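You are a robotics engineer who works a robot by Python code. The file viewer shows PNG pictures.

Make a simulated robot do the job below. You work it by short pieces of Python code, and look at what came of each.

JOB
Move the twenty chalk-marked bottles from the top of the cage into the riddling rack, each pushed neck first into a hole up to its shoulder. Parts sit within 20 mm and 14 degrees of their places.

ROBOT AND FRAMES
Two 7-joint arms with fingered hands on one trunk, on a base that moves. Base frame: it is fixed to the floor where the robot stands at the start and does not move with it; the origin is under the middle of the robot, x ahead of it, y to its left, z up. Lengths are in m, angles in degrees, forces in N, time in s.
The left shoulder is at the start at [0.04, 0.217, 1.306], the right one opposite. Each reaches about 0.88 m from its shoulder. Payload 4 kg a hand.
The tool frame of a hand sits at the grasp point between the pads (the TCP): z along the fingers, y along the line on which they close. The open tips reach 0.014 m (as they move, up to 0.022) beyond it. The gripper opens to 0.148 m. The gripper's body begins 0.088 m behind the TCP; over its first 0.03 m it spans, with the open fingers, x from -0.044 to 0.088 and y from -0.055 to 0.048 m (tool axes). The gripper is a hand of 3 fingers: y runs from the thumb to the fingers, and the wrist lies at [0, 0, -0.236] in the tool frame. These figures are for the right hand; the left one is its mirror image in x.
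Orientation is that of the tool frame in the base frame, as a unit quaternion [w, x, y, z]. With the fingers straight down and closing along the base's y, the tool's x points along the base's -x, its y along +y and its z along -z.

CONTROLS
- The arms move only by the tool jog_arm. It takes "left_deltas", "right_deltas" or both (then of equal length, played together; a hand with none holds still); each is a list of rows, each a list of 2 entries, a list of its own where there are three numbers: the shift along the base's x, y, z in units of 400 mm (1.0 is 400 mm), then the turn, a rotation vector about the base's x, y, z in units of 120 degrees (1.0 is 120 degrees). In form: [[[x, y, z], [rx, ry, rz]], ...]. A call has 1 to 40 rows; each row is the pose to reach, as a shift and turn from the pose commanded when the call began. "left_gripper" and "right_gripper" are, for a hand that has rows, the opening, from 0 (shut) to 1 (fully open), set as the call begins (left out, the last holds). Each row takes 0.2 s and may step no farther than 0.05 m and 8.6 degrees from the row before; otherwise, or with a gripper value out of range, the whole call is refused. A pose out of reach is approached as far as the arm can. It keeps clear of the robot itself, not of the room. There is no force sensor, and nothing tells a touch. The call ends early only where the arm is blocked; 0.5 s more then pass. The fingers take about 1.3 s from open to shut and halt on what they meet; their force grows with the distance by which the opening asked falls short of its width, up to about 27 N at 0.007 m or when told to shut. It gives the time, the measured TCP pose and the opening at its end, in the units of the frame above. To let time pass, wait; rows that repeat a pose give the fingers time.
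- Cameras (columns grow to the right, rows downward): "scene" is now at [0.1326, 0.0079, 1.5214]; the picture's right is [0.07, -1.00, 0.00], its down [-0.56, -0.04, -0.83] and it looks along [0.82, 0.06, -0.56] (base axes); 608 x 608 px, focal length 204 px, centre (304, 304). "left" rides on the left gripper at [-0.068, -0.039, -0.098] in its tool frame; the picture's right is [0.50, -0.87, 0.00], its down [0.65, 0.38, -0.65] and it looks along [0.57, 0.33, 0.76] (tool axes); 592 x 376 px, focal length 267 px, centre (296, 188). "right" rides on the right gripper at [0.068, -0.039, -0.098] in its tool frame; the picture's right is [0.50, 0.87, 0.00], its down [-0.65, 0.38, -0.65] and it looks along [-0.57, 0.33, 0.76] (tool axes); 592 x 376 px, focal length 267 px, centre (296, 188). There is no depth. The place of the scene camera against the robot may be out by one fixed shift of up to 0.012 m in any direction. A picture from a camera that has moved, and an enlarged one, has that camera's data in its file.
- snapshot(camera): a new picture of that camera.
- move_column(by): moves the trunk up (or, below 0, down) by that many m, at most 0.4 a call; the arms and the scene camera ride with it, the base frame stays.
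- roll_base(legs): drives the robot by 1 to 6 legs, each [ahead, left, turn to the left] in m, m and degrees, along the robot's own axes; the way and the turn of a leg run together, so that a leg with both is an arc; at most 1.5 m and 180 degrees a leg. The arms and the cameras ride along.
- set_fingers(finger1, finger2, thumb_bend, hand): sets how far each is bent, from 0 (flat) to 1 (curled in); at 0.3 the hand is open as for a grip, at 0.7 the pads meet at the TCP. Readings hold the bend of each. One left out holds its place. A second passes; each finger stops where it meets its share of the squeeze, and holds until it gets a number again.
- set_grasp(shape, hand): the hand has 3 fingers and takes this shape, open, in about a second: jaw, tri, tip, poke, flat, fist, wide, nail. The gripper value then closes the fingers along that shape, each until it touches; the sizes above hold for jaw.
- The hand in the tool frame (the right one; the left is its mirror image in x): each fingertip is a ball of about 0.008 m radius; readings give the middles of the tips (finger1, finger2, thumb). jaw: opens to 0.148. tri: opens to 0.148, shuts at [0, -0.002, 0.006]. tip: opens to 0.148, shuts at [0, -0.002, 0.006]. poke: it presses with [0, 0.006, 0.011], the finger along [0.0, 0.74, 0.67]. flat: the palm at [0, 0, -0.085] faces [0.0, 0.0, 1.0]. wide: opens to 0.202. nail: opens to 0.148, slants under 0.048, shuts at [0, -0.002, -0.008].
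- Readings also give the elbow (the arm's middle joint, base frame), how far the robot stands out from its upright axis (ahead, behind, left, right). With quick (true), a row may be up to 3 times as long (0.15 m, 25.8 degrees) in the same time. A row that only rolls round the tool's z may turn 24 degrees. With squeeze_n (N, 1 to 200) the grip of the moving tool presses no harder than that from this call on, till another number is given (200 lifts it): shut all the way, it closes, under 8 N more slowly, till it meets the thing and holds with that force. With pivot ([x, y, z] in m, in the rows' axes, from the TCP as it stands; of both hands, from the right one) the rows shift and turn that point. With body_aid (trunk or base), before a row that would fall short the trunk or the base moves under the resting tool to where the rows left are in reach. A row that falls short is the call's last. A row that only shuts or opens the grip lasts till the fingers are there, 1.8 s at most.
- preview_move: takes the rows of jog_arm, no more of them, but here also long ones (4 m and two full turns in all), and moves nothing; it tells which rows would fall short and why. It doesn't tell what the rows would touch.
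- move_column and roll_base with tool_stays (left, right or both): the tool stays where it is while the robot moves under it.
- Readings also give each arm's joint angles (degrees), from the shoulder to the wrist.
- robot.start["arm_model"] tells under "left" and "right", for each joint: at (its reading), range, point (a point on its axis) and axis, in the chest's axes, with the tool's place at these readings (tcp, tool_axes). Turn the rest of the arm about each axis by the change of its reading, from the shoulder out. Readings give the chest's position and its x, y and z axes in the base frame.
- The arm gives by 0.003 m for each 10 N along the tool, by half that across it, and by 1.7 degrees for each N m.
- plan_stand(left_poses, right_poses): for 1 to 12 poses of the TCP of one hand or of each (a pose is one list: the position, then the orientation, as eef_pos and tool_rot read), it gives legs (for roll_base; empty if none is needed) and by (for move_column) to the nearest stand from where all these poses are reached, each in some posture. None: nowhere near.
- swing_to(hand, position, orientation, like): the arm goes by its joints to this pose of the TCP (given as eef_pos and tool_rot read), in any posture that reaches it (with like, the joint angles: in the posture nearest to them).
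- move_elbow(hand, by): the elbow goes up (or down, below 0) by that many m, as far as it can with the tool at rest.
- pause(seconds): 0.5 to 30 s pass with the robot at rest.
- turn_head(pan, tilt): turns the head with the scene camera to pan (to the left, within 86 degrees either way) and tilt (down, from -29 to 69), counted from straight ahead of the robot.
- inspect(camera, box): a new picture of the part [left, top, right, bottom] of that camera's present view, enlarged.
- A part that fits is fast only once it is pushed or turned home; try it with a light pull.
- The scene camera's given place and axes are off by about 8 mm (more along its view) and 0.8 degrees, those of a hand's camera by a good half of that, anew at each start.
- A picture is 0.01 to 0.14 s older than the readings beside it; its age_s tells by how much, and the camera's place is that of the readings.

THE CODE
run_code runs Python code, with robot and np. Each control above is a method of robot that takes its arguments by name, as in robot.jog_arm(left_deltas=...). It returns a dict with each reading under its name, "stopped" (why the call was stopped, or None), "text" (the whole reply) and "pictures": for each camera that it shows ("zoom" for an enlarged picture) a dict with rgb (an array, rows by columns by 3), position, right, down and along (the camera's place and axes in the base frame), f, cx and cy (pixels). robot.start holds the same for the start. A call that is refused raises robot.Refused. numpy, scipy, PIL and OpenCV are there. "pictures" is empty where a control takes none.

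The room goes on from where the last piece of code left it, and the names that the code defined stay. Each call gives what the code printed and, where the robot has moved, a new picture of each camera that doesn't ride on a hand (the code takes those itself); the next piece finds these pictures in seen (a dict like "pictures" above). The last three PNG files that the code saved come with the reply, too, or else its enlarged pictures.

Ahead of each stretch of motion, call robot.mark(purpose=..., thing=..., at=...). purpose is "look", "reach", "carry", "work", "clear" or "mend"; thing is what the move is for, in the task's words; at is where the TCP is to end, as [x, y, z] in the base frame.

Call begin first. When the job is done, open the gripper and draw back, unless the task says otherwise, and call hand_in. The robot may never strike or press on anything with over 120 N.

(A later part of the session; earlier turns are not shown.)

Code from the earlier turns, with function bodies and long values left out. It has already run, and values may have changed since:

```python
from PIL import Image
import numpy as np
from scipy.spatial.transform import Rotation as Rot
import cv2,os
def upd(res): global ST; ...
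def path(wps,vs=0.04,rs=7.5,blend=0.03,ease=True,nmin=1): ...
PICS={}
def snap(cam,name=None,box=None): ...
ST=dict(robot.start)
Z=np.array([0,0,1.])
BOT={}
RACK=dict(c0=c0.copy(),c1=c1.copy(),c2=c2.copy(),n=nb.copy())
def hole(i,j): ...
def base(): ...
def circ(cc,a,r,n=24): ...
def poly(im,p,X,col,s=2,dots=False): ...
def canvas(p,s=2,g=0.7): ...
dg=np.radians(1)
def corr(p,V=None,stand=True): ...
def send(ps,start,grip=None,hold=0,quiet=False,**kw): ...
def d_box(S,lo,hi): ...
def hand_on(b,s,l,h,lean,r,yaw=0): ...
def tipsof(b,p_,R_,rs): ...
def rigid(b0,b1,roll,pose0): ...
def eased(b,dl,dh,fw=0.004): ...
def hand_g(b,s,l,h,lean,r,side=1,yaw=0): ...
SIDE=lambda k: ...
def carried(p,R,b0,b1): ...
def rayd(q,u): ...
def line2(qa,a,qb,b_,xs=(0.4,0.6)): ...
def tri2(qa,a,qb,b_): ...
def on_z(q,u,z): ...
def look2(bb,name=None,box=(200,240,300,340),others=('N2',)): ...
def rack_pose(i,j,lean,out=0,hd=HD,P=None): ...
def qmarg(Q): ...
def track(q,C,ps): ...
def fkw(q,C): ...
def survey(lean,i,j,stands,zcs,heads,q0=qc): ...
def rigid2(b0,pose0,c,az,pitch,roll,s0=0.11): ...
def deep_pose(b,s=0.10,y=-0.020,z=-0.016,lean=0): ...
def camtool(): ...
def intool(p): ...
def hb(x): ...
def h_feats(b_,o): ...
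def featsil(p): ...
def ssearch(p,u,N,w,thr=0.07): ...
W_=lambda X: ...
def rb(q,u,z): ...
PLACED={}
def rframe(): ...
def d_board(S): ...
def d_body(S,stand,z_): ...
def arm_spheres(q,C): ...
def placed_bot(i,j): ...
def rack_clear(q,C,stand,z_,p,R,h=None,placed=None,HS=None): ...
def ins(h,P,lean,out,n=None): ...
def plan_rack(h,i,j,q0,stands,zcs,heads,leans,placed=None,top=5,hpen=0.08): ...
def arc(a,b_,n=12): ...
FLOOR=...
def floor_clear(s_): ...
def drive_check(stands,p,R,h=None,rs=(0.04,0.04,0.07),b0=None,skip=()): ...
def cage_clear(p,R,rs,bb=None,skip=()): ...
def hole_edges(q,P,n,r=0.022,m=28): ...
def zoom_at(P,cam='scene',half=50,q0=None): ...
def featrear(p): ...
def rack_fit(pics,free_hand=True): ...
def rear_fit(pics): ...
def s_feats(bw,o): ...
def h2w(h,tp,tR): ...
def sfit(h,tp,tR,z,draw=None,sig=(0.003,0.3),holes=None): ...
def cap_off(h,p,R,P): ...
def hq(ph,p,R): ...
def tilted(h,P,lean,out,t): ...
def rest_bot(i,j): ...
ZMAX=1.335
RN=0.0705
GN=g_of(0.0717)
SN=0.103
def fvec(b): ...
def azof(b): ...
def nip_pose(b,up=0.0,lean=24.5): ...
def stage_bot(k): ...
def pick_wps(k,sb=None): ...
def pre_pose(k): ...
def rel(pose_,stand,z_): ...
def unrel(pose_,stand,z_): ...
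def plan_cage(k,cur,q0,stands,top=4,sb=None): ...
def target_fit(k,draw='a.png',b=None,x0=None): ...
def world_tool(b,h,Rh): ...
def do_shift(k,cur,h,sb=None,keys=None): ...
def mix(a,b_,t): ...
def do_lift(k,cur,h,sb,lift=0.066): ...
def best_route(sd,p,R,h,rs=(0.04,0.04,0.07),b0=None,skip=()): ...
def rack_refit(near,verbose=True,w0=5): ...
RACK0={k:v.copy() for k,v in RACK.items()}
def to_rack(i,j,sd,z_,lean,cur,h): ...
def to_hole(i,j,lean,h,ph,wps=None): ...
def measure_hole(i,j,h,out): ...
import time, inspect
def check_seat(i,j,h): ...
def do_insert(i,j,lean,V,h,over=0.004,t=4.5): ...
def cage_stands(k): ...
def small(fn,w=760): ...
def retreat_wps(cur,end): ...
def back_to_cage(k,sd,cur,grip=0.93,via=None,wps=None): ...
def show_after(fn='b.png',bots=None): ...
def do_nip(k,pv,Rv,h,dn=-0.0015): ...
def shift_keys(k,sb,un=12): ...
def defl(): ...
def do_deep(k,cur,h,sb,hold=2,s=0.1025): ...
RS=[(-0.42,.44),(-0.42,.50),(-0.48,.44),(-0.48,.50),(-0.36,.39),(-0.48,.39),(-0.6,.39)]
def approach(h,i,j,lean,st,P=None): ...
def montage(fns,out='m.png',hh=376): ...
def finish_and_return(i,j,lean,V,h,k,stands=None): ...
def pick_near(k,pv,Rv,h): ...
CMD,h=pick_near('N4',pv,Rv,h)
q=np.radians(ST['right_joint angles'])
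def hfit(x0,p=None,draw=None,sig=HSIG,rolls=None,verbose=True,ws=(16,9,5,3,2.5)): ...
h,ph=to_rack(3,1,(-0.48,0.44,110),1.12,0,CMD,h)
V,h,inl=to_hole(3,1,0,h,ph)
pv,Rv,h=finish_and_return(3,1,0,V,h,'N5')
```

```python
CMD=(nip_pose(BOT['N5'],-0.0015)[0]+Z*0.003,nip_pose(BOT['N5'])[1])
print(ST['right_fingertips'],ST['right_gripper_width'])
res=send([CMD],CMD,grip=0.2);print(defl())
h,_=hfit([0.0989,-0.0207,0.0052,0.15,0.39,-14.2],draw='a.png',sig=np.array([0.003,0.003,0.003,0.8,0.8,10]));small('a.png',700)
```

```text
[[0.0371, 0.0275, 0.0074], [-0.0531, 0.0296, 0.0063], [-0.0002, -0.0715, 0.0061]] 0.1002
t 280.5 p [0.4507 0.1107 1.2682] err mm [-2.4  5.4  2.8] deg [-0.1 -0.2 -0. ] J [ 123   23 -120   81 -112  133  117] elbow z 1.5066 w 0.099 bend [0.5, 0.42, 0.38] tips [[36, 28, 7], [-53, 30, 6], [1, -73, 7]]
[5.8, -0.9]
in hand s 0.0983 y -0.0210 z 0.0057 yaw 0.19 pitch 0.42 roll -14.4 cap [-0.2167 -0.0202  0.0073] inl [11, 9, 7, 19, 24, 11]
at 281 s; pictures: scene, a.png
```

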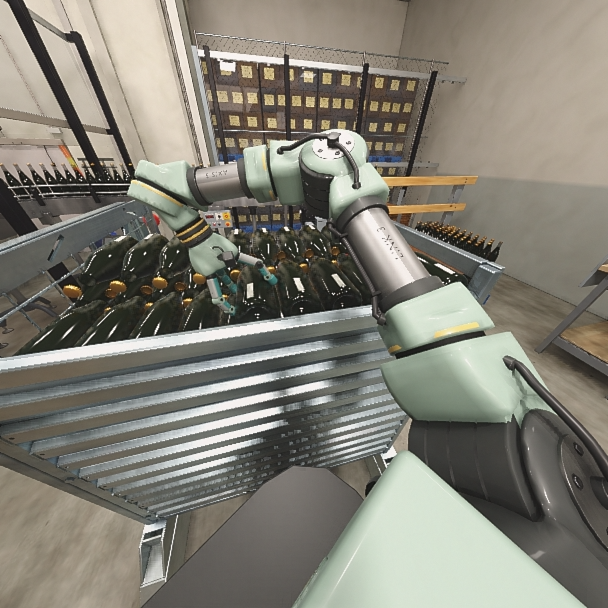

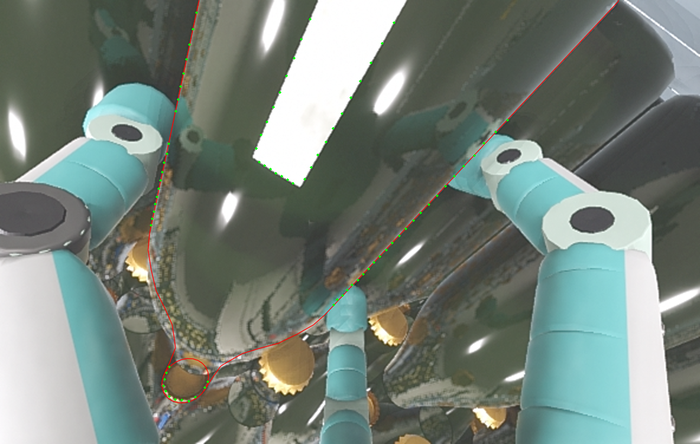

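```python
def about_thumb(ps,b,d,r=RN):
    """lean the hand back by d degrees about the thumb's tip (raises the two fingers)"""
    c=ps[0]+ps[1]@np.array([0,-r-0.003,0.005]);f=ps[1]@np.array([0,1.,0]);best=None
    for sg in(1,-1):
        M=Rot.from_rotvec(b['ax']*sg*d*dg).as_matrix()
        if (M@f)[2]>f[2]: return c+M@(ps[0]-c),M@ps[1]
robot.mark(purpose='mend',thing='grip on the chalk-marked bottle',at=CMD[0].tolist())
c2=about_thumb(CMD,BOT['N5'],1.8);print((c2[0]-CMD[0])*1000)
res=send([c2]*3,CMD,grip=0.15);CMD=c2;print(defl())
h,_=hfit(h['x'],draw='a.png',sig=np.array([0.003,0.003,0.003,0.8,0.8,10]));small('a.png',700)
```

```text
[-0.0215  0.7802  2.1787]
t 281.6 p [0.4513 0.1099 1.2688] err mm [-1.8  3.8  1.2] deg [-0.1 -0.   0.1] J [ 123   24 -118   82 -112  132  118] elbow z 1.5086 w 0.0788 bend [0.59, 0.54, 0.41] tips [[18, 28, 2], [-28, 26, 4], [-1, -69, 4]]
[14.9, 8.8]
in hand s 0.0972 y -0.0199 z 0.0063 yaw 0.12 pitch 0.27 roll -12.8 cap [-0.2178 -0.0195  0.0073] inl [12, 10, 7, 18, 20, 10]
at 282 s; pictures: scene, a.png
```

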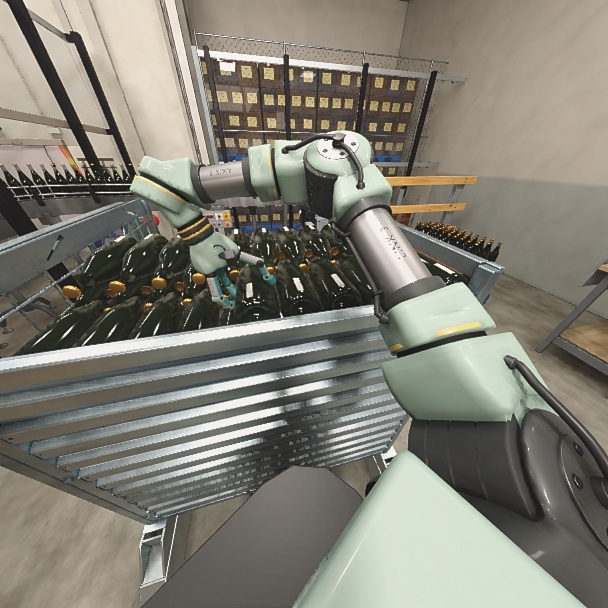

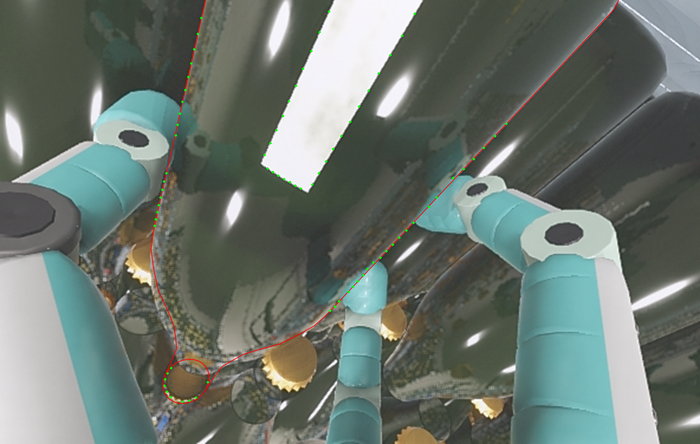

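```python
b=BOT['N5'];st=world_tool(b,h,CMD[1]);n_=nip_pose(b,-0.0008,23.6);print((n_[0]-st[0])*1000,np.degrees(Rot.from_matrix(n_[1]@st[1].T).as_rotvec()))
robot.mark(purpose='mend',thing='grip on the chalk-marked bottle',at=n_[0].tolist())
res=send([mix(st,n_,0.5),n_],st,grip=GN,hold=4)
h0,p=hfit([SN,-0.021,0.003,0,0,h['x'][5]],sig=np.array([0.003,0.003,0.003,0.8,0.8,10]),rolls=h['x'][5]+np.arange(-12,12,1.))
assert abs(h0['x'][1]+0.021)<0.004 and h0['x'][2]<0.006,'nip pose off'
res=send([n_],n_,grip=0.35,quiet=True);print('  close1',ST['clock'],ST['right_bend'],defl())
CMD=n_
if sum(defl())>10:
    c_=(n_[0]+Z*0.002,n_[1]);res=send([c_]*3,n_,grip=0.3,quiet=True);print('  close2',ST['clock'],ST['right_bend'],defl());CMD=c_
h,p=hfit(h0['x'],draw='a.png',sig=np.array([0.003,0.003,0.003,0.8,0.8,10]));small('a.png',700);print(ST['right_fingertips'])
```

```text
[ 5.8062 -1.5492 -6.1387] [-0.9045  0.1524 -0.    ]
t 284.2 p [0.4561 0.1079 1.2645] err mm [3.  1.9 0.3] deg [0.3 0.4 0.1] J [ 123   24 -119   80 -112  132  116] elbow z 1.5083 w 0.1276 bend [0.35, 0.36, 0.35] tips [[64, 35, 5], [-61, 36, 6], [0, -72, 7]]
in hand s 0.1029 y -0.0198 z 0.0021 yaw -0.07 pitch -0.09 roll -11.2 cap [-0.2121 -0.0201  0.0018] inl [11, 9, 7, 17, 24, 9]
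  close1 285.4 [0.48, 0.44, 0.38] [2.3, 0.1]
in hand s 0.1021 y -0.0212 z 0.0019 yaw 0.15 pitch 0.13 roll -11.2 cap [-0.2129 -0.0207  0.0024] inl [11, 9, 7, 17, 21, 11]
[[0.0413, 0.0265, 0.0054], [-0.0496, 0.0288, 0.0061], [0.0001, -0.0742, 0.0057]]
at 286 s; pictures: scene, a.png
```

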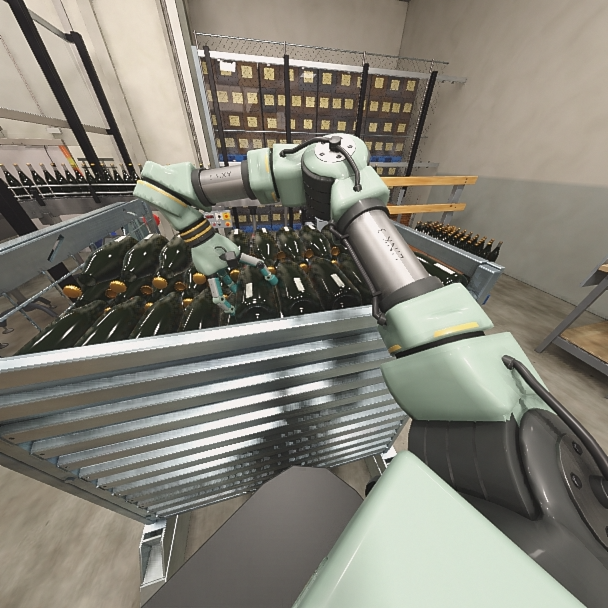

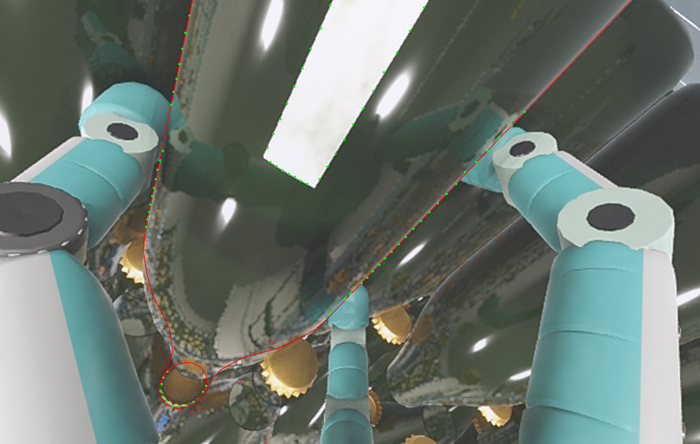

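```python
c2=about_thumb((CMD[0]+Z*0.001,CMD[1]),BOT['N5'],1.6)
res=send([c2]*3,CMD,grip=0.28);CMD=c2;print(defl())
h,_=hfit(h['x'],draw='a.png',sig=np.array([0.003,0.003,0.003,0.8,0.8,10]));small('a.png',700)
```

```text
t 286.7 p [0.4564 0.1082 1.2649] err mm [ 3.3  1.5 -2.2] deg [-0.   0.1  0. ] J [ 123   25 -118   81 -112  131  117] elbow z 1.5045 w 0.0805 bend [0.56, 0.54, 0.42] tips [[23, 28, 3], [-28, 27, 4], [0, -68, 4]]
[12.8, 9.6]
in hand s 0.1020 y -0.0197 z 0.0018 yaw -0.06 pitch 0.11 roll -10.2 cap [-0.213  -0.02    0.0022] inl [11, 9, 7, 18, 23, 9]
at 287 s; pictures: scene, a.png
```

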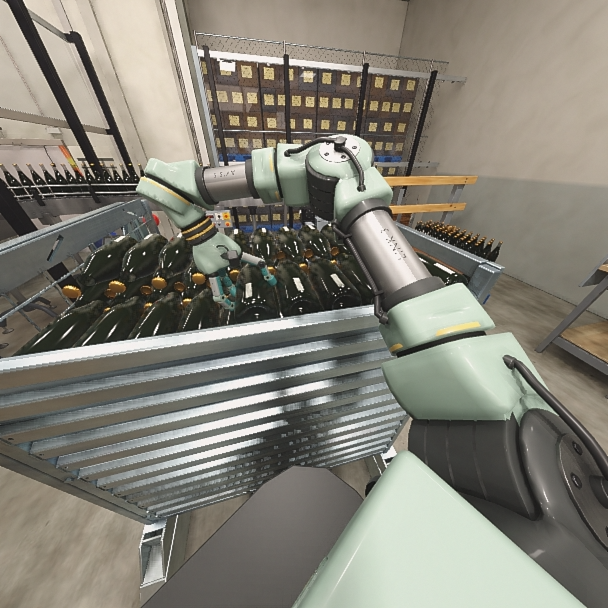

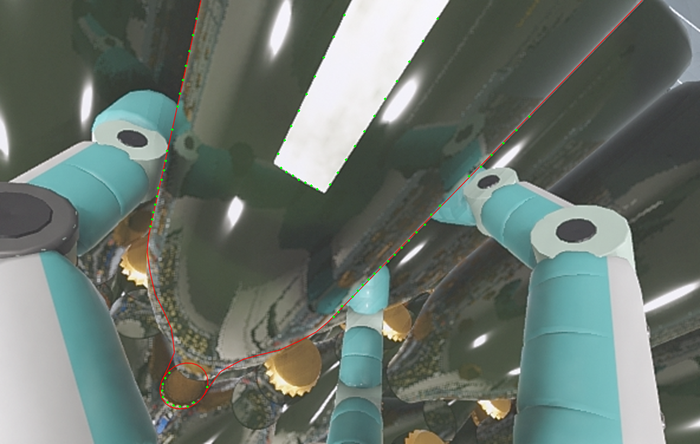

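```python
def do_nip(k,pv,Rv,h,dn=-0.002,lean=24.0):
    b=BOT[k];n_=nip_pose(b,dn,lean)
    ps=path([(pv,Rv),nip_pose(b,0.028,lean),nip_pose(b,0.007,lean)],vs=0.024,rs=6,blend=0.008)+[n_]
    robot.mark(purpose='reach',thing='chalk-marked bottle on the cage',at=n_[0].tolist())
    res=send(ps,(pv,Rv),grip=GN);assert not res['stopped'],res['stopped']
    h0,p=hfit([SN,-0.021,0.002,0,0,h['x'][5]-4.5],sig=np.array([0.003,0.003,0.003,0.8,0.8,10]),rolls=h['x'][5]+np.arange(-16,12,1.))
    assert abs(h0['x'][1]+0.021)<0.004 and h0['x'][2]<0.0055,'nip pose off'
    res=send([n_],n_,grip=0.35,quiet=True);print('  close1',ST['clock'],ST['right_bend'],defl())
    c_=about_thumb((n_[0]+Z*0.001,n_[1]),b,1.7);res=send([c_]*3,n_,grip=0.28,quiet=True);print('  close2',ST['clock'],ST['right_bend'],defl())
    global CMD,HH;CMD=c_
    h1,p=hfit(h0['x'],draw='a.png',sig=np.array([0.003,0.003,0.003,0.8,0.8,10]));HH=h1
    return c_,h1
CMD,h,sb=do_shift('N5',CMD,h);assert h['x'][2]<0.009,'slipped in shift'
CMD,h=do_deep('N5',CMD,h,sb)
CMD,h=do_lift('N5',CMD,h,sb);small('a.png',592)
q=np.radians(ST['right_joint angles'])
RACK.update({k:v.copy() for k,v in RACK0.items()})
for r in plan_rack(h,3,0,q,RS+[(-0.55,0.39)],(1.12,1.2),(100,110,120,130),(0,10),top=6): print(r)
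```

```text
rows 12 {'front': 62, 'side': 312, 'low': 37, 'top': 17, 'b_top': 12, 'b_side': 352, 'b_rail': 8} margin 28.0
t 289.7 p [0.4509 0.2039 1.272 ] err mm [5.1 2.4 2.5] deg [-0.1 -0.1  0. ] J [ 118   18 -108   71 -109  125  123] elbow z 1.4893 w 0.0786 bend [0.57, 0.55, 0.42] tips [[21, 27, 3], [-26, 28, 4], [0, -67, 5]]
in hand s 0.1012 y -0.0187 z 0.0031 yaw -0.77 pitch 0.73 roll -10.8 cap [-0.2137 -0.0216  0.0058] inl [12, 10, 7, 16, 20, 7]
  staged off mm [ 0.7  0.8 -2.5] ax [ 0.    -0.015 -0.009]
t 292.1 p [0.451  0.2035 1.2589] err mm [4.7 2.2 0.2] deg [-0.1 -0.2  0. ] J [ 114   26 -100   80 -108  116  132] elbow z 1.4636 w 0.1354 bend [0.34, 0.34, 0.33] tips [[65, 38, 6], [-65, 37, 6], [0, -75, 6]]
in hand s 0.1019 y -0.0207 z -0.0130 yaw -0.04 pitch 0.41 roll -0.8 cap [-0.213  -0.0209 -0.0115] inl [11, 11, 7, 17, 21, 8]
  close1 293.7 [0.52, 0.52, 0.37] [3.6, 3.6]
  close2 294.4 [0.57, 0.58, 0.42] [11.8, 12.5]
t 296.1 p [0.4546 0.2046 1.3277] err mm [6.3 3.3 1. ] deg [ 0.3  0.  -0.1] J [ 121   23 -102   71 -106  123  123] elbow z 1.5061 w 0.0762 bend [0.58, 0.58, 0.43] tips [[22, 27, 4], [-20, 27, 4], [0, -68, 3]]
in hand s 0.1024 y -0.0180 z -0.0150 yaw 0.26 pitch -0.20 roll 1.5 cap [-0.2126 -0.017  -0.0157] inl [13, 11, 6, 17, 15, 11]
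(16.7, 28, 7, (-0.55, 0.39, 130), 1.12, 0, {'board': 52, 'hbody': 173, 'bbody': 110, 'barm': 112, 'bboard': 21, 'placed': 18}, [71, 32, -99, 55, -96, 97, 116])
(np.float64(16.6), 28, 7, (-0.6, 0.39, 130), 1.12, 0, {'board': 52, 'hbody': 158, 'bbody': 85, 'barm': 111, 'bboard': 21, 'placed': 18}, [70, 40, -100, 64, -95, 95, 118])
(np.float64(16.0), 27, 4, (-0.6, 0.39, 120), 1.12, 0, {'board': 52, 'hbody': 171, 'bbody': 105, 'barm': 111, 'bboard': 21, 'placed': 18}, [72, 23, -102, 49, -97, 101, 108])
(15.9, 32, 7, (-0.6, 0.39, 130), 1.12, 10, {'board': 52, 'hbody': 163, 'bbody': 85, 'barm': 109, 'bboard': 21, 'placed': 16}, [73, 33, -106, 58, -99, 103, 114])
(np.float64(14.6), 25, 4, (-0.6, 0.39, 130), 1.2, 0, {'board': 52, 'hbody': 158, 'bbody': 85, 'barm': 112, 'bboard': 21, 'placed': 18}, [62, 32, -99, 47, -93, 91, 109])
(np.float64(10.9), 23, 4, (-0.55, 0.39, 130), 1.12, 10, {'board': 52, 'hbody': 181, 'bbody': 110, 'barm': 110, 'bboard': 21, 'placed': 16}, [73, 24, -106, 45, -98, 106, 109])
at 296 s; pictures: scene, a.png
```

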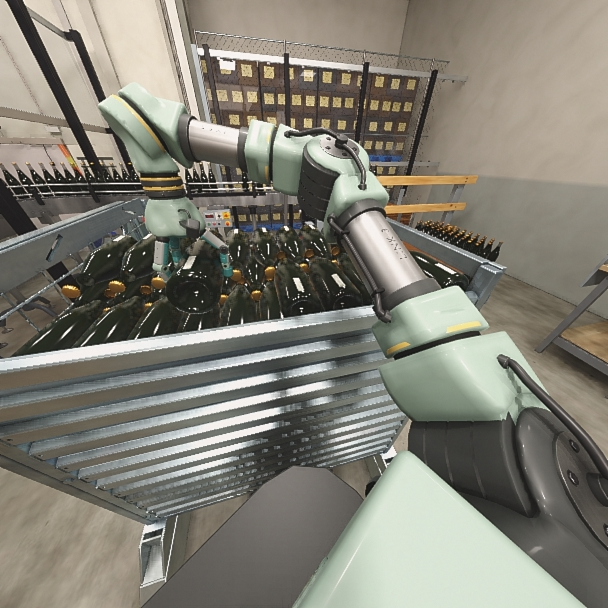

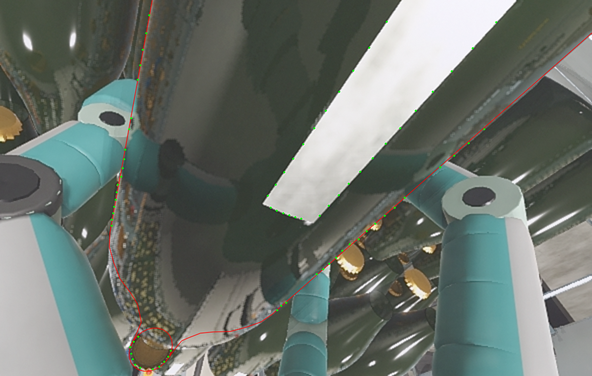

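```python
h,ph=to_rack(3,0,(-0.6,0.39,128),1.12,0,CMD,h)
V,h,inl=to_hole(3,0,0,h,ph);montage(['a.png','b.png'],hh=420)
```

```text
route [[-0.28, 0.06, 59.47], [-0.6, 0.39, 128.0]] {'floor': 21, 'front': 36, 'side': 121, 'low': 70, 'top': 88, 'b_top': 27, 'b_side': 22, 'b_rail': 21}
STOPPED: stopped in leg 2: the robot was blocked; the commanded pose is now the measured one
drive [[-0.129, 0.128, 29.37], [0.372, 0.316, 68.53]] -> [ -0.5881   0.3936 126.4   ] err [ 0.0119  0.0036 -1.6   ] dt 10.8
Traceback (most recent call last):
  File "code139", line 1, in <module>
    h,ph=to_rack(3,0,(-0.6,0.39,128),1.12,0,CMD,h)
         ~~~~~~~^^^^^^^^^^^^^^^^^^^^^^^^^^^^^^^^^^
  File "code115", line 54, in to_rack
    res=drive(*route);assert not res['stopped'],res['stopped']
                             ^^^^^^^^^^^^^^^^^^
AssertionError: stopped in leg 2: the robot was blocked; the commanded pose is now the measured one
at 307 s; pictures: scene
```

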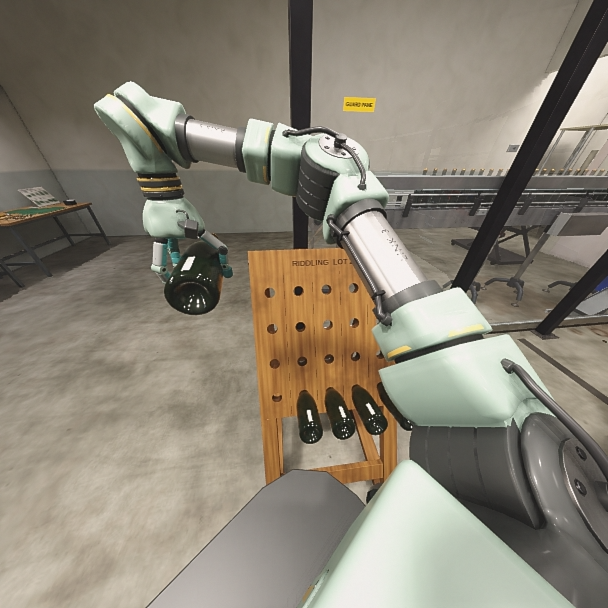

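```python
print(res['text'][:1500] if False else ST['text'][:2500])
RACK.update({k:v.copy() for k,v in RACK0.items()})
h1,ph=hfit(h['x']);rack_refit(hole(3,0),w0=7)
z=snap('scene',box=(220,380,420,580));q=corr(z);im=canvas(q,1.5) if False else canvas(q,2)
for lo,hi in FLOOR[:3]:
    for zz in(0,0.05):
        poly(im,q,np.array([[lo[0],lo[1],zz],[hi[0],lo[1],zz],[hi[0],hi[1],zz],[lo[0],hi[1],zz],[lo[0],lo[1],zz]]),(255,0,0),2)
Image.fromarray(im).save('a.png');small('a.png',900)
```

```text
clock: 306.9
left_eef_pos: [-1.0594, 0.4286, 1.4818]
left_tool_rot: [0.001, 0.92, 0.392, 0.0]
left_gripper_width: 0.1478
left_shape: jaw
left_bend: [0.3, 0.3, 0.3]
left_fingertips: [[-0.0712, 0.0406, 0.006], [0.071, 0.04, 0.0064], [-0.0005, -0.082, 0.0051]]
left_joint angles: [168.6, 51.7, -124.8, 94.0, -118.6, 164.9, -25.6]
left_elbow: [-1.0431, 0.1836, 1.5683]
right_eef_pos: [-0.7974, 0.9266, 1.3265]
right_tool_rot: [0.0, 0.755, -0.655, 0.001]
right_gripper_width: 0.0752
right_shape: jaw
right_bend: [0.58, 0.58, 0.43]
right_fingertips: [[0.0202, 0.0276, 0.0042], [-0.0205, 0.0267, 0.0035], [0.0001, -0.0668, 0.0033]]
right_joint angles: [121.2, 23.0, -102.6, 71.0, -106.2, 123.5, 122.3]
right_elbow: [-0.5209, 0.8619, 1.5107]
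trunk travel left (down, up): [-0.503, 0.003]
robot x, y, heading: [-0.5881, 0.3936, 126.4]
stands out: [0.626, 0.276, 0.57, 0.405]
chest position: [-0.5939, 0.3962, 1.3313]
chest axes: [[-0.5913, 0.8064, -0.0069], [-0.8064, -0.5913, -0.0022], [-0.0059, 0.0043, 1.0]]
head pan, tilt: [-42.1, 36.0]
stopped in leg 2: the robot was blocked; the commanded pose is now the measured one
in hand s 0.1017 y -0.0175 z -0.0145 yaw 0.20 pitch -0.39 roll 1.2 cap [-0.2133 -0.0167 -0.016 ] inl [13, 11, 7, 14, 19, 13]
  rack refit: holes 13 rms 0.13 moved mm [ 7.5  0.2 -2.4] rot [-0.03 -0.01 -0.29]
at 307 s; pictures: a.png
```

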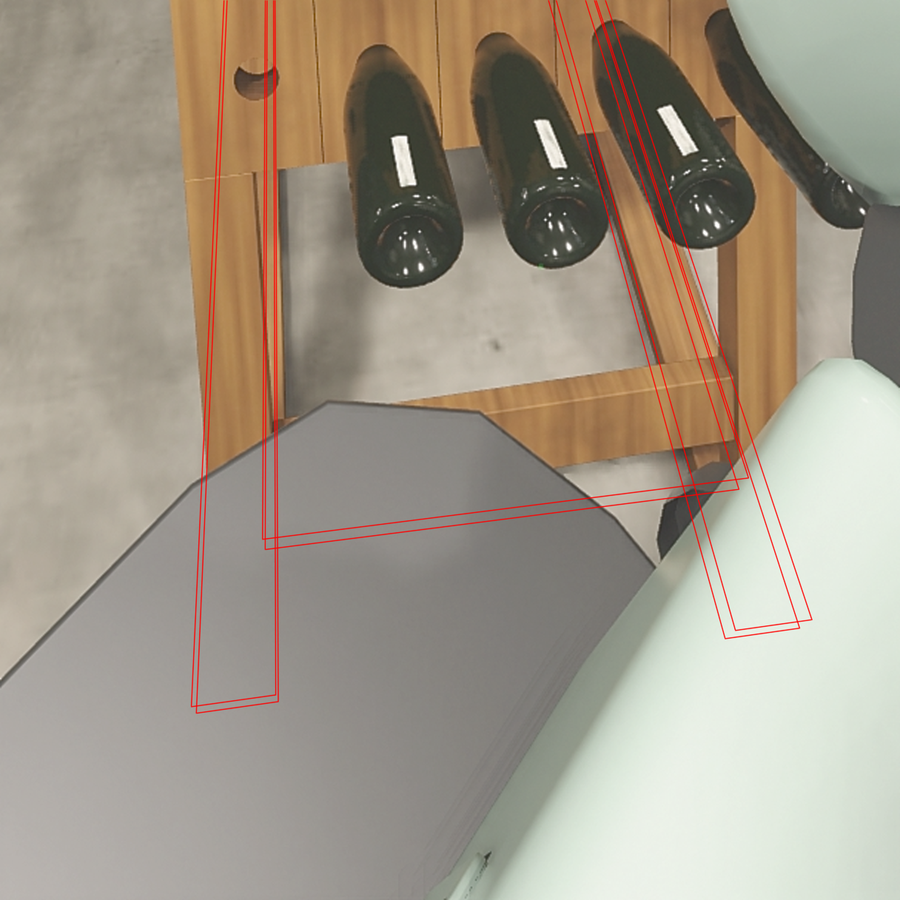

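```python
p=snap('left');print(p['position'],p['along'],p['right'],p['down'])
im=canvas(p,2)
for lo,hi in FLOOR[:3]:
    poly(im,p,np.array([[lo[0],lo[1],0],[hi[0],lo[1],0],[hi[0],hi[1],0],[lo[0],hi[1],0],[lo[0],lo[1],0]]),(255,0,0),2)
Image.fromarray(im).save('a.png')
print(list(PICS.keys()))
```

```text
[-1.1334  0.4082  1.5798] [ 0.6299  0.1806 -0.7553] [-0.2786  0.9604 -0.0027] [0.7249 0.2122 0.6553]
['L1', 'R1', 'S2', 'L2', 'ZRa', 'ZRb', 'R2', 'R3', 'R4', 'R5', 'R6', 'R7', 'R11', 'R14', 'pre', 'nip', 'jam', 'free', 'N10a', 'N10s', 'nip2a', 'nip2b', 'nip2c', 'lift1', 'sq18', 'sq13', 'deep1', 'Lcol', 'rack0', 'rack0h', 'after', 'afterz']
at 307 s; pictures: a.png
```

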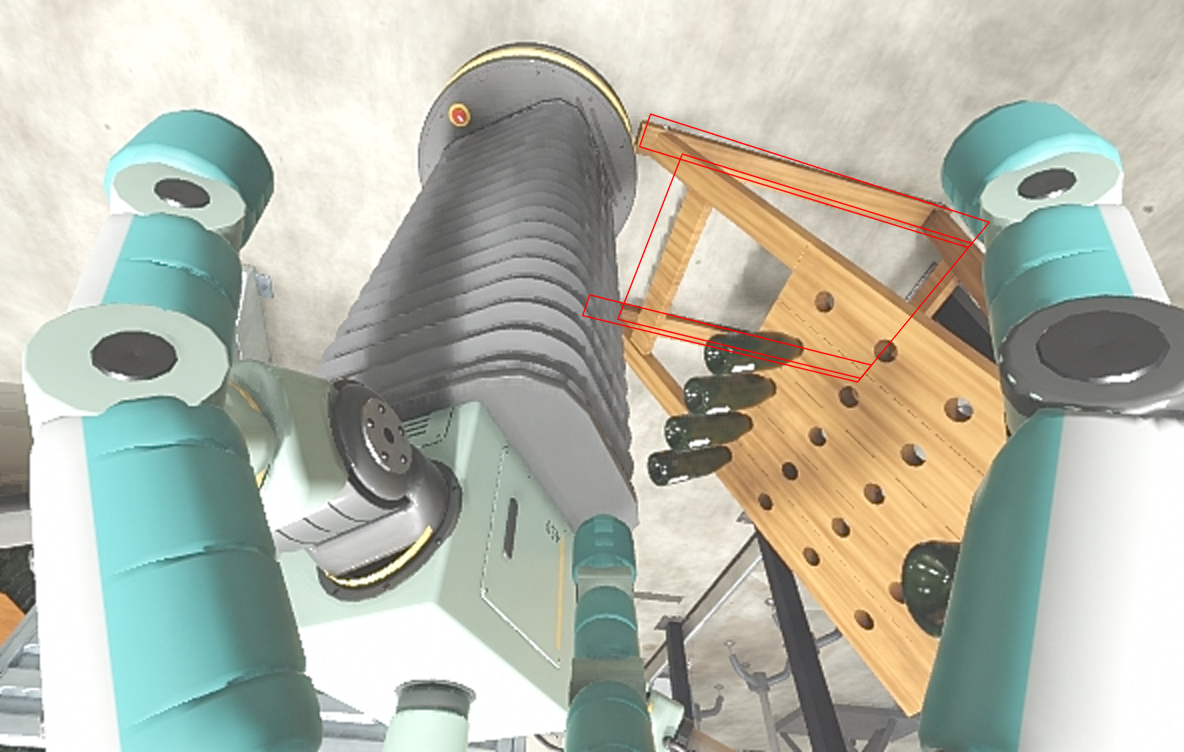

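```python
z=snap('left',box=(270,25,370,125));q=corr(z);im=canvas(q,1)
print(z['rgb'].shape)
for lo,hi in FLOOR[1:2]:
    poly(im,q,np.array([[lo[0],lo[1],0],[hi[0],lo[1],0],[hi[0],hi[1],0],[lo[0],hi[1],0],[lo[0],lo[1],0]]),(255,0,0),1)
for zz,c in((0.0,(0,255,0)),(0.05,(0,255,255)),(0.15,(255,0,255))): poly(im,q,circ(np.r_[base()[:2],zz],Z,0.276,n=72),c,1)
Image.fromarray(cv2.resize(im,None,fx=1.6,fy=1.6)).save('a.png');ZL=q
```

```text
(376, 592, 3)
at 307 s; pictures: a.png
```

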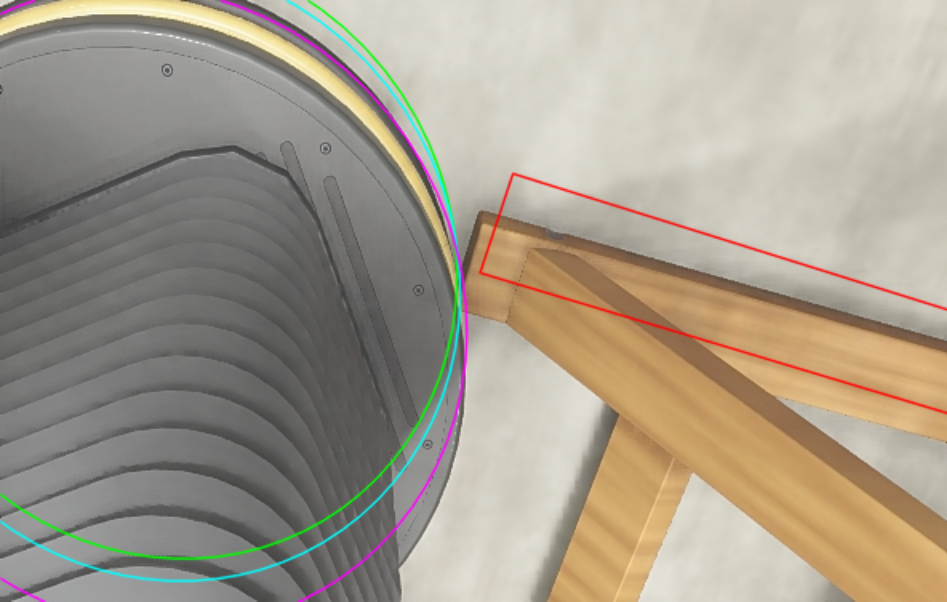

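```python
def px2z(q,u,v,z):
    d=q['along']+q['right']*(u-q['cx'])/q['f']+q['down']*(v-q['cy'])/q['f'];return q['position']+d*(z-q['position'][2])/d[2]
for nm,u,v,zz in(('outer floor',480,211,0),('outer top',484,224,0.03),('inner top',463,311,0.03),('inner top far',947,440,0.03),('outer top far',947,352,0.03)):
    P=px2z(ZL,u/1.6,v/1.6,zz);print(nm,P.round(4),'dist from base',round(float(np.linalg.norm(P[:2]-base()[:2])),4))
print([hole(3,j).round(3) for j in(0,4)],RACK0['c2'])
```

```text
outer floor [-0.7368  0.6566  0.    ] dist from base 0.3022
outer top [-0.7348  0.659   0.03  ] dist from base 0.3033
inner top [-0.6566  0.6657  0.03  ] dist from base 0.2806
inner top far [-0.6693  1.1674  0.03  ] dist from base 0.778
outer top far [-0.7465  1.1227  0.03  ] dist from base 0.7461
[array([-0.67 ,  1.038,  0.635]), array([-0.166,  1.05 ,  0.635])] [ 0.1262  0.0036 -0.0001]
at 307 s; pictures: none, as the robot has not moved
```

```python
FLOOR[0]=([-0.165,0.67],[-0.07,1.8]);FLOOR[1]=([-0.745,0.658],[-0.654,1.8])
RS=[(-0.405,0.49),(-0.44,0.44),(-0.37,0.44),(-0.50,0.40),(-0.56,0.375),(-0.62,0.36),(-0.31,0.40)]
print([round(floor_clear(np.array(s))*1000) for s in RS],floor_clear(base()[:2]))
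def best_route(sd,p,R,h,rs=(0.04,0.04,0.07),b0=None,skip=()):
    b0=base() if b0 is None else np.array(b0,float);c=[];lim=min(0.015,floor_clear(b0[:2])-0.0005,floor_clear(np.array(sd[:2]))-0.0005)
    cage_end=b0 if b0[1]<0.3 and b0[0]>-0.25 else np.array(sd,float);rack_end=np.array(sd,float) if cage_end is b0 else b0
    for x in(-0.28,-0.34,-0.40,-0.46,-0.52):
        for fy in(0,0.3,0.6):
            for fh in(0,0.15,0.3,0.5):
                v=np.array([x,cage_end[1]+(rack_end[1]-cage_end[1])*fy,cage_end[2]+(rack_end[2]-cage_end[2])*fh])
                T=sum(np.hypot(np.linalg.norm((a-b_)[:2])/0.25,abs(a[2]-b_[2])/35) for a,b_ in((b0,v),(v,np.array(sd))));c.append((T,tuple(v)))
    c.sort();c=[(0,None)]+c
    for T,v in c:
        route=[sd] if v is None else[v,sd]
        if min(floor_clear(t[:2]) for a,b_ in zip([b0]+route[:-1],route) for t in arc(a,b_,30))<lim: continue
        dc=drive_check(route,p,R,h,rs,b0,skip)
        if min(v_ for k_,v_ in dc.items() if k_ not in('floor','b_top','top'))>=18 and min(dc.get('b_top',99),dc.get('top',99))>=12: return route,dc
    raise RuntimeError('no route')
r=plan_rack(h1,3,0,np.radians(ST['right_joint angles']),[tuple(base()[:2])],(1.12,),(base()[2],),(0,));print(r);assert r
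robot.mark(purpose='carry',thing='chalk-marked bottle to the riddling rack',at=ins(h1,hole(3,0),0,0)[0].tolist())
res=upd(robot.move_column(by=round(1.12-ST['chest position'][2],3)));assert not res['stopped']
h,ph=hfit(h1['x']);rack_refit(hole(3,0),w0=7);print('vs first model',((hole(3,0)-RACK0['c0']-3*RACK0['c1'])*1000).round(1))
V,h,inl=to_hole(3,0,0,h,ph);montage(['a.png','b.png'],hh=420)
```

```text
[24, 29, 32, 24, 22, 24, 30] -0.003511156191670861
[(np.float64(16.9), 29, 7, (np.float64(-0.5881), np.float64(0.3936), np.float64(126.4)), 1.12, 0, {'board': 52, 'hbody': 159, 'bbody': 91, 'barm': 111, 'bboard': 21, 'placed': 17}, [71, 34, -100, 59, -96, 97, 115])]
in hand s 0.1016 y -0.0174 z -0.0146 yaw 0.18 pitch -0.49 roll 1.0 cap [-0.2134 -0.0167 -0.0164] inl [13, 11, 7, 10, 17, 13]
  rack refit: holes 12 rms 0.14 moved mm [-4.9  0.2  2. ] rot [0.06 0.01 0.22]
vs first model [ 2.5  0.4 -0.4]
  rows 11 e 0.0001 margin 31.0 {'board': 163, 'hbody': 160, 'bbody': 92, 'barm': 109, 'bboard': 21, 'placed': 26}
t 313.4 p [-0.6896  0.8292  0.7499] err mm [ 0.4 -1.6 -0.8] deg [0.1 0.1 0.2] J [  74   42  -95   91 -100   94  141] elbow z 1.0354 w 0.0748 bend [0.59, 0.58, 0.43] tips [[16, 28, 3], [-20, 27, 4], [0, -67, 3]]
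in hand s 0.1000 y -0.0176 z -0.0146 yaw -1.14 pitch 0.61 roll 1.3 cap [-0.2149 -0.0219 -0.0123] inl [14, 12, 7, 20, 13, 8]
  rack refit: holes 11 rms 0.12 moved mm [-0.1  0.1  0.2] rot [-0.01  0.02  0.05]
scene fit shift mm [ 1.1 -5.  -1.8] along view -1.0 rot [ 0.04 -0.05  0.03] inl [10, 10, 4, 4, 10, 8, 20]
  cap off [ 1.9  0.3 24.9  1.1 -1. ]
at 313 s; pictures: scene, m.png
```

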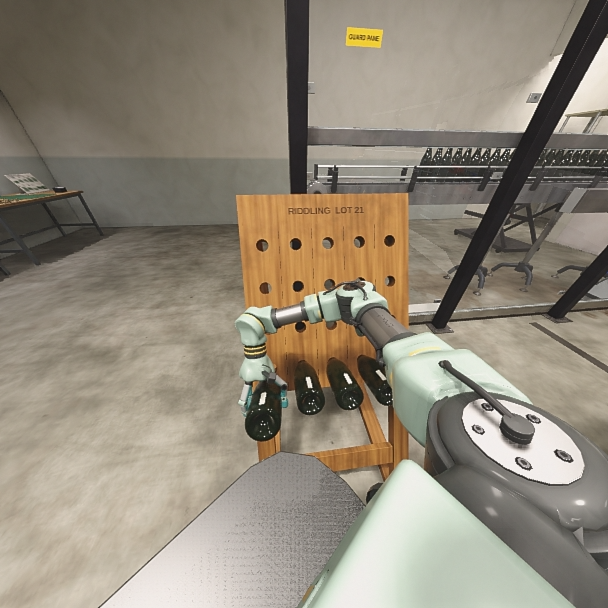

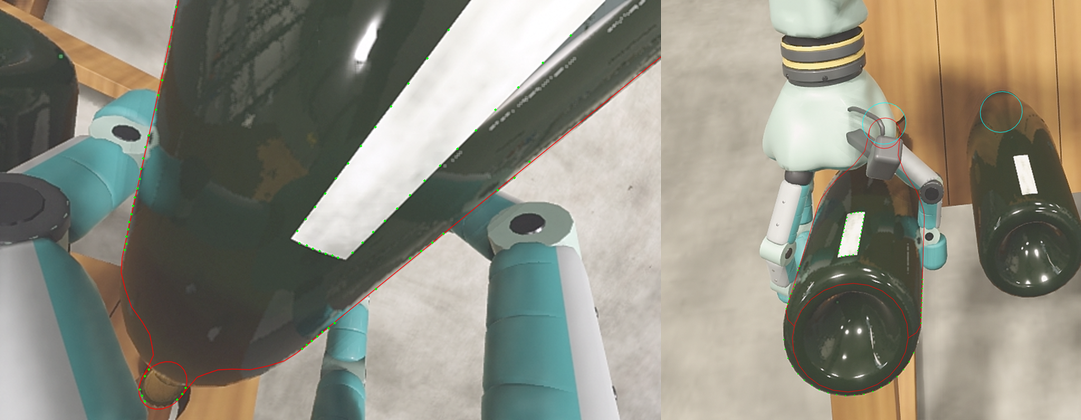

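```python
src=inspect.getsource(back_to_cage).replace("min(dc.values())>8","min(v for k_,v in dc.items() if k_!='floor')>8")
def redefine(src):
    import linecache
    fn='<re%d>'%np.random.randint(1e9);linecache.cache[fn]=(len(src),None,src.splitlines(True),fn);exec(compile(src,fn,'exec'),globals())
redefine(src)
pv,Rv,h=finish_and_return(3,0,0,V,h,'N6');montage(['a.png','b.png'])
```

```text
t 316.4 p [-0.6899  0.9217  0.6814] err mm [-0.2  1.1  4.9] deg [-0.2 -0.9 -1. ] J [  71   34  -98   64 -101   93  122] elbow z 1.0122 w 0.074 bend [0.59, 0.59, 0.43] tips [[17, 27, 3], [-19, 27, 4], [0, -67, 3]]
in hand s 0.1011 y -0.0177 z -0.0145 yaw -0.62 pitch -0.19 roll 1.2 cap [-0.2139 -0.02   -0.0152] inl [14, 12, 7, 15, 16, 3]
scene fit shift mm [-0.5 -3.2 -2.4] along view 0.4 rot [ 0.09 -0.03  0.02] inl [10, 10, 4, 4, 10, 9, 20]
  seated: cap off [  1.3   9.2 -86.3   0.8   5.1]
(22.7, 23, 6, (-0.1, -0.03, 30), np.float64(1.45), 65, [119, 25, -98, 75, -110, 126, 124])
(22.7, 23, 6, (-0.05, -0.03, 30), np.float64(1.45), 65, [119, 26, -94, 86, -109, 126, 135])
(22.3, 22, 6, (-0.05, -0.1, 30), np.float64(1.46), 66, [118, 15, -96, 72, -108, 124, 132])
rows 17 e 0.0002 margin 24.0 {'board': 43, 'hbody': 226, 'placed': 12} [[-0.28, 0.1, 58.92], [-0.1, -0.03, 30.0]] {'floor': 15, 'front': 50, 'side': 102, 'low': 50, 'top': 37}
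t 324.5 p [-0.7009  0.9491  1.1443] err mm [-0.8  5.5  3.5] deg [ 0.3 -0.1 -0.4] J [ 132   20 -124   68 -111  140  100] elbow z 1.3424 w 0.1379 bend [0.32, 0.33, 0.33] tips [[67, 39, 6], [-65, 38, 6], [-1, -77, 6]]
drive [[-0.329, -0.312, -67.48], [0.04, -0.219, -28.92]] -> [-0.0992 -0.0361 29.6   ] err [ 0.0008 -0.0061 -0.4   ] dt 5.4
right t 333.2 p [0.4724 0.0075 1.3552] q [0.003, -0.009, 0.985, -0.173] w 0.1379 bend [0.32, 0.33, 0.33] J [131.8, 19.8, -124.3, 68.2, -111.0, 139.9, 99.7] elbow [0.3314, -0.1579, 1.557] base [-0.0992, -0.0361, 29.6] chest z 1.3321
in hand s 0.1147 y 0.0136 z 0.0795 yaw 0.47 pitch -0.02 roll -19.2 cap [-0.2003  0.0152  0.0794] inl [9, 7, 6, 17, 26, 9]
  hand seen - given mm [ 0.3  0.7 -3.5] deg [ 0.   -0.09  0.09]
at 333 s; pictures: scene, m.png
```

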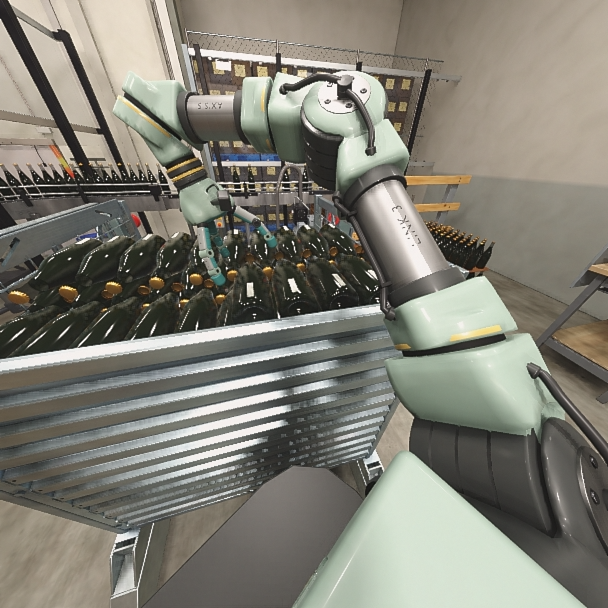

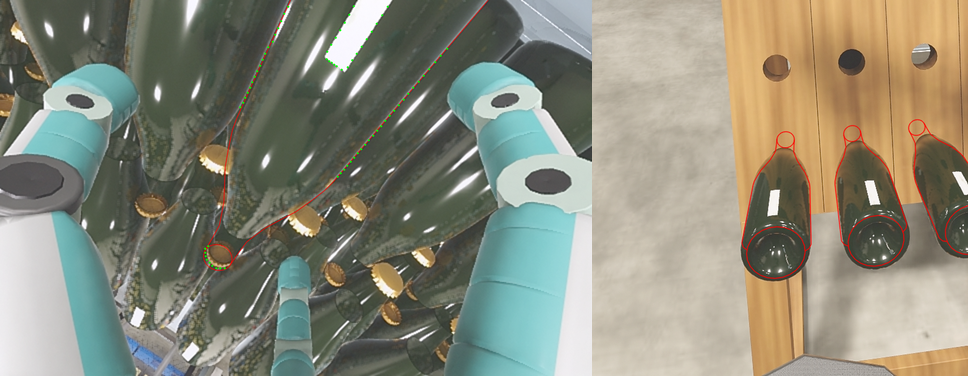

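```python
CMD,h=pick_near('N6',pv,Rv,h);small('a.png',592)
def plan_next(i,j,h,zcs=(1.12,1.2,ZMAX),heads=(90,100,110,120,130),leans=(0,),top=6,stands=None):
    q=np.radians(ST['right_joint angles']);RACK.update({k:v.copy() for k,v in RACK0.items()})
    for t in PLACED: PLACED[t]=rest_bot(*t)
    r=plan_rack(h,i,j,q,stands or RS,zcs,heads,leans,top=top)
    for t in r: print(t)
    return r
r=plan_next(2,4,h,heads=(80,90,100,110,120,130),leans=(0,-10))
```

```text
t 334.9 p [0.4576 0.0142 1.2676] err mm [-1.6  3.6  5.1] deg [-0.  -0.  -0.1] J [ 123   23 -119   80 -113  133  116] elbow z 1.5056 w 0.1241 bend [0.36, 0.36, 0.37] tips [[62, 36, 5], [-62, 36, 6], [0, -72, 6]]
in hand s 0.1011 y -0.0188 z 0.0040 yaw -0.03 pitch 0.12 roll -24.3 cap [-0.2139 -0.019   0.0045] inl [10, 8, 7, 19, 24, 9]
  close1 336.1 [0.47, 0.4, 0.39] [3.2, 0.2]
  close2 337.9 [0.57, 0.54, 0.41] [12.1, 9.8]
in hand s 0.0998 y -0.0189 z 0.0066 yaw 0.18 pitch 0.25 roll -22.4 cap [-0.2152 -0.0183  0.0076] inl [8, 5, 7, 18, 21, 7]
Traceback (most recent call last):
  File "code146", line 1, in <module>
    CMD,h=pick_near('N6',pv,Rv,h);small('a.png',592)
          ~~~~~~~~~^^^^^^^^^^^^^^
  File "code129", line 3, in pick_near
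    CMD,h=do_nip(k,pv,Rv,h);assert h['x'][2]<0.005 and sum(defl())>16,'poor nip'
                                   ^^^^^^^^^^^^^^^^^^^^^^^^^^^^^^^^^^
AssertionError: poor nip
at 338 s; pictures: scene, a.png
```

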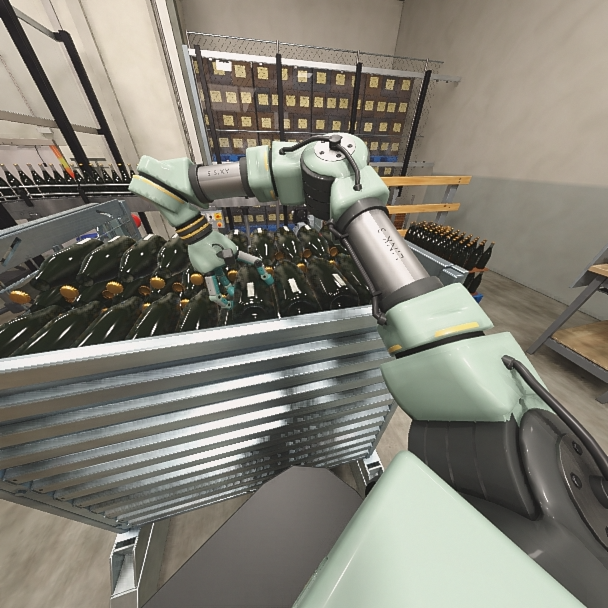

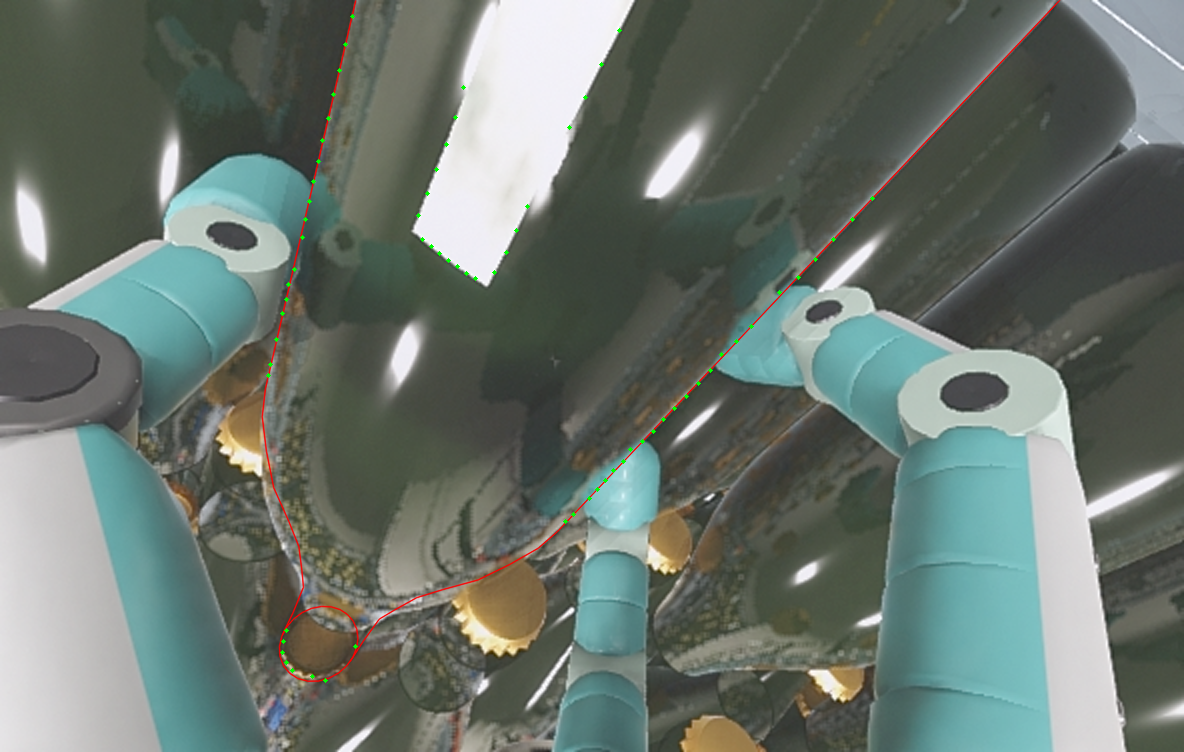

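```python
b=BOT['N6'];h=HH
def nip2(b,up=0.0,lean=23.0): return hand_on(b,SN,-0.0465+min(max(up,0),0.03)*0.19,0.0206+up,lean,RN)
n_=nip2(b);print((n_[0]-CMD[0])*1000)
robot.mark(purpose='mend',thing='grip on the chalk-marked bottle',at=n_[0].tolist())
res=send([mix(CMD,n_,0.5),n_],CMD,grip=GN,hold=4);CMD=n_;print(ST['right_fingertips'])
h0,p=hfit([SN,-0.021,0.003,0,0,h['x'][5]],sig=np.array([0.003,0.003,0.003,0.8,0.8,10]),rolls=h['x'][5]+np.arange(-12,12,1.))
assert abs(h0['x'][1]+0.021)<0.004 and h0['x'][2]<0.006,'nip pose off'
res=send([n_],n_,grip=0.35,quiet=True);print('  close1',ST['clock'],ST['right_bend'],defl())
h,p=hfit(h0['x'],draw='a.png',sig=np.array([0.003,0.003,0.003,0.8,0.8,10]));small('a.png',700);print(ST['right_fingertips'])
```

```text
[-0.0346  1.2541 -2.8975]
t 340.3 p [0.4572 0.0156 1.2676] err mm [-2.   3.1  4.9] deg [-0.2 -0.2 -0. ] J [ 122   23 -119   80 -113  133  116] elbow z 1.5073 w 0.128 bend [0.36, 0.36, 0.35] tips [[62, 36, 6], [-63, 36, 6], [0, -74, 6]]
[[0.062, 0.0363, 0.0059], [-0.0627, 0.0364, 0.0058], [-0.0002, -0.0737, 0.0055]]
in hand s 0.1006 y -0.0206 z 0.0050 yaw 0.07 pitch 0.36 roll -21.8 cap [-0.2144 -0.0204  0.0063] inl [8, 5, 7, 17, 23, 7]
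  close1 341.8 [0.54, 0.54, 0.4] [7.6, 8.2]
in hand s 0.1004 y -0.0223 z 0.0051 yaw 0.11 pitch 0.17 roll -21.6 cap [-0.2146 -0.0219  0.0057] inl [8, 5, 7, 16, 19, 8]
[[0.0294, 0.0258, 0.0044], [-0.0287, 0.026, 0.0047], [0.0008, -0.0699, 0.0052]]
at 342 s; pictures: scene, a.png
```

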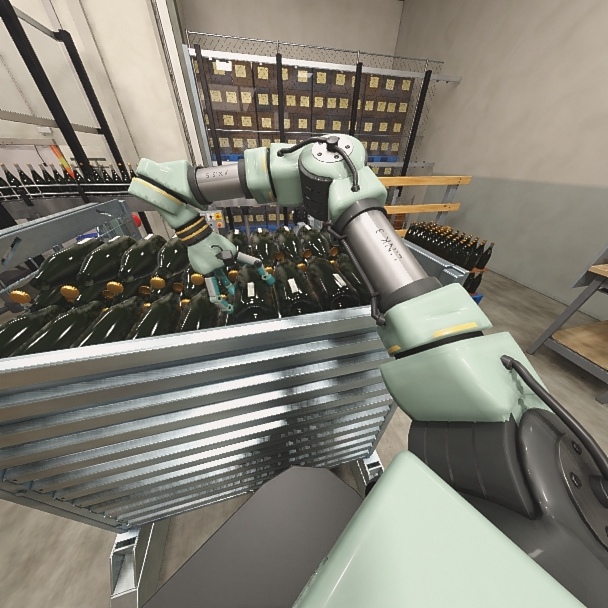

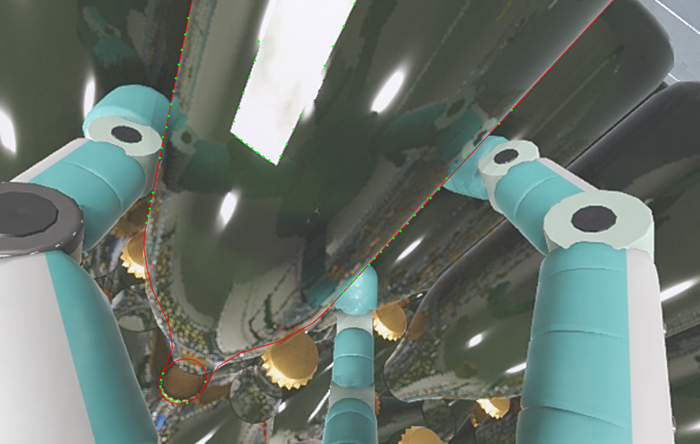

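```python
c_=(CMD[0]+Z*0.001,CMD[1]);res=send([c_]*3,CMD,grip=0.28);CMD=c_;print(defl())
h,p=hfit(h['x'],draw='a.png',sig=np.array([0.003,0.003,0.003,0.8,0.8,10]));small('a.png',592);print(ST['right_fingertips'])
```

```text
t 343.0 p [0.4574 0.0157 1.2675] err mm [-1.8  3.2  3.8] deg [-0.3 -0.1 -0.3] J [ 122   23 -118   80 -113  133  116] elbow z 1.5049 w 0.0773 bend [0.59, 0.59, 0.41] tips [[19, 24, 2], [-19, 26, 2], [1, -70, 5]]
[11.5, 12.9]
in hand s 0.1005 y -0.0212 z 0.0050 yaw 0.06 pitch 0.28 roll -21.7 cap [-0.2145 -0.021   0.006 ] inl [8, 5, 7, 17, 22, 9]
[[0.0192, 0.0244, 0.0016], [-0.0186, 0.0256, 0.0025], [0.0008, -0.0699, 0.0052]]
at 343 s; pictures: scene, a.png
```

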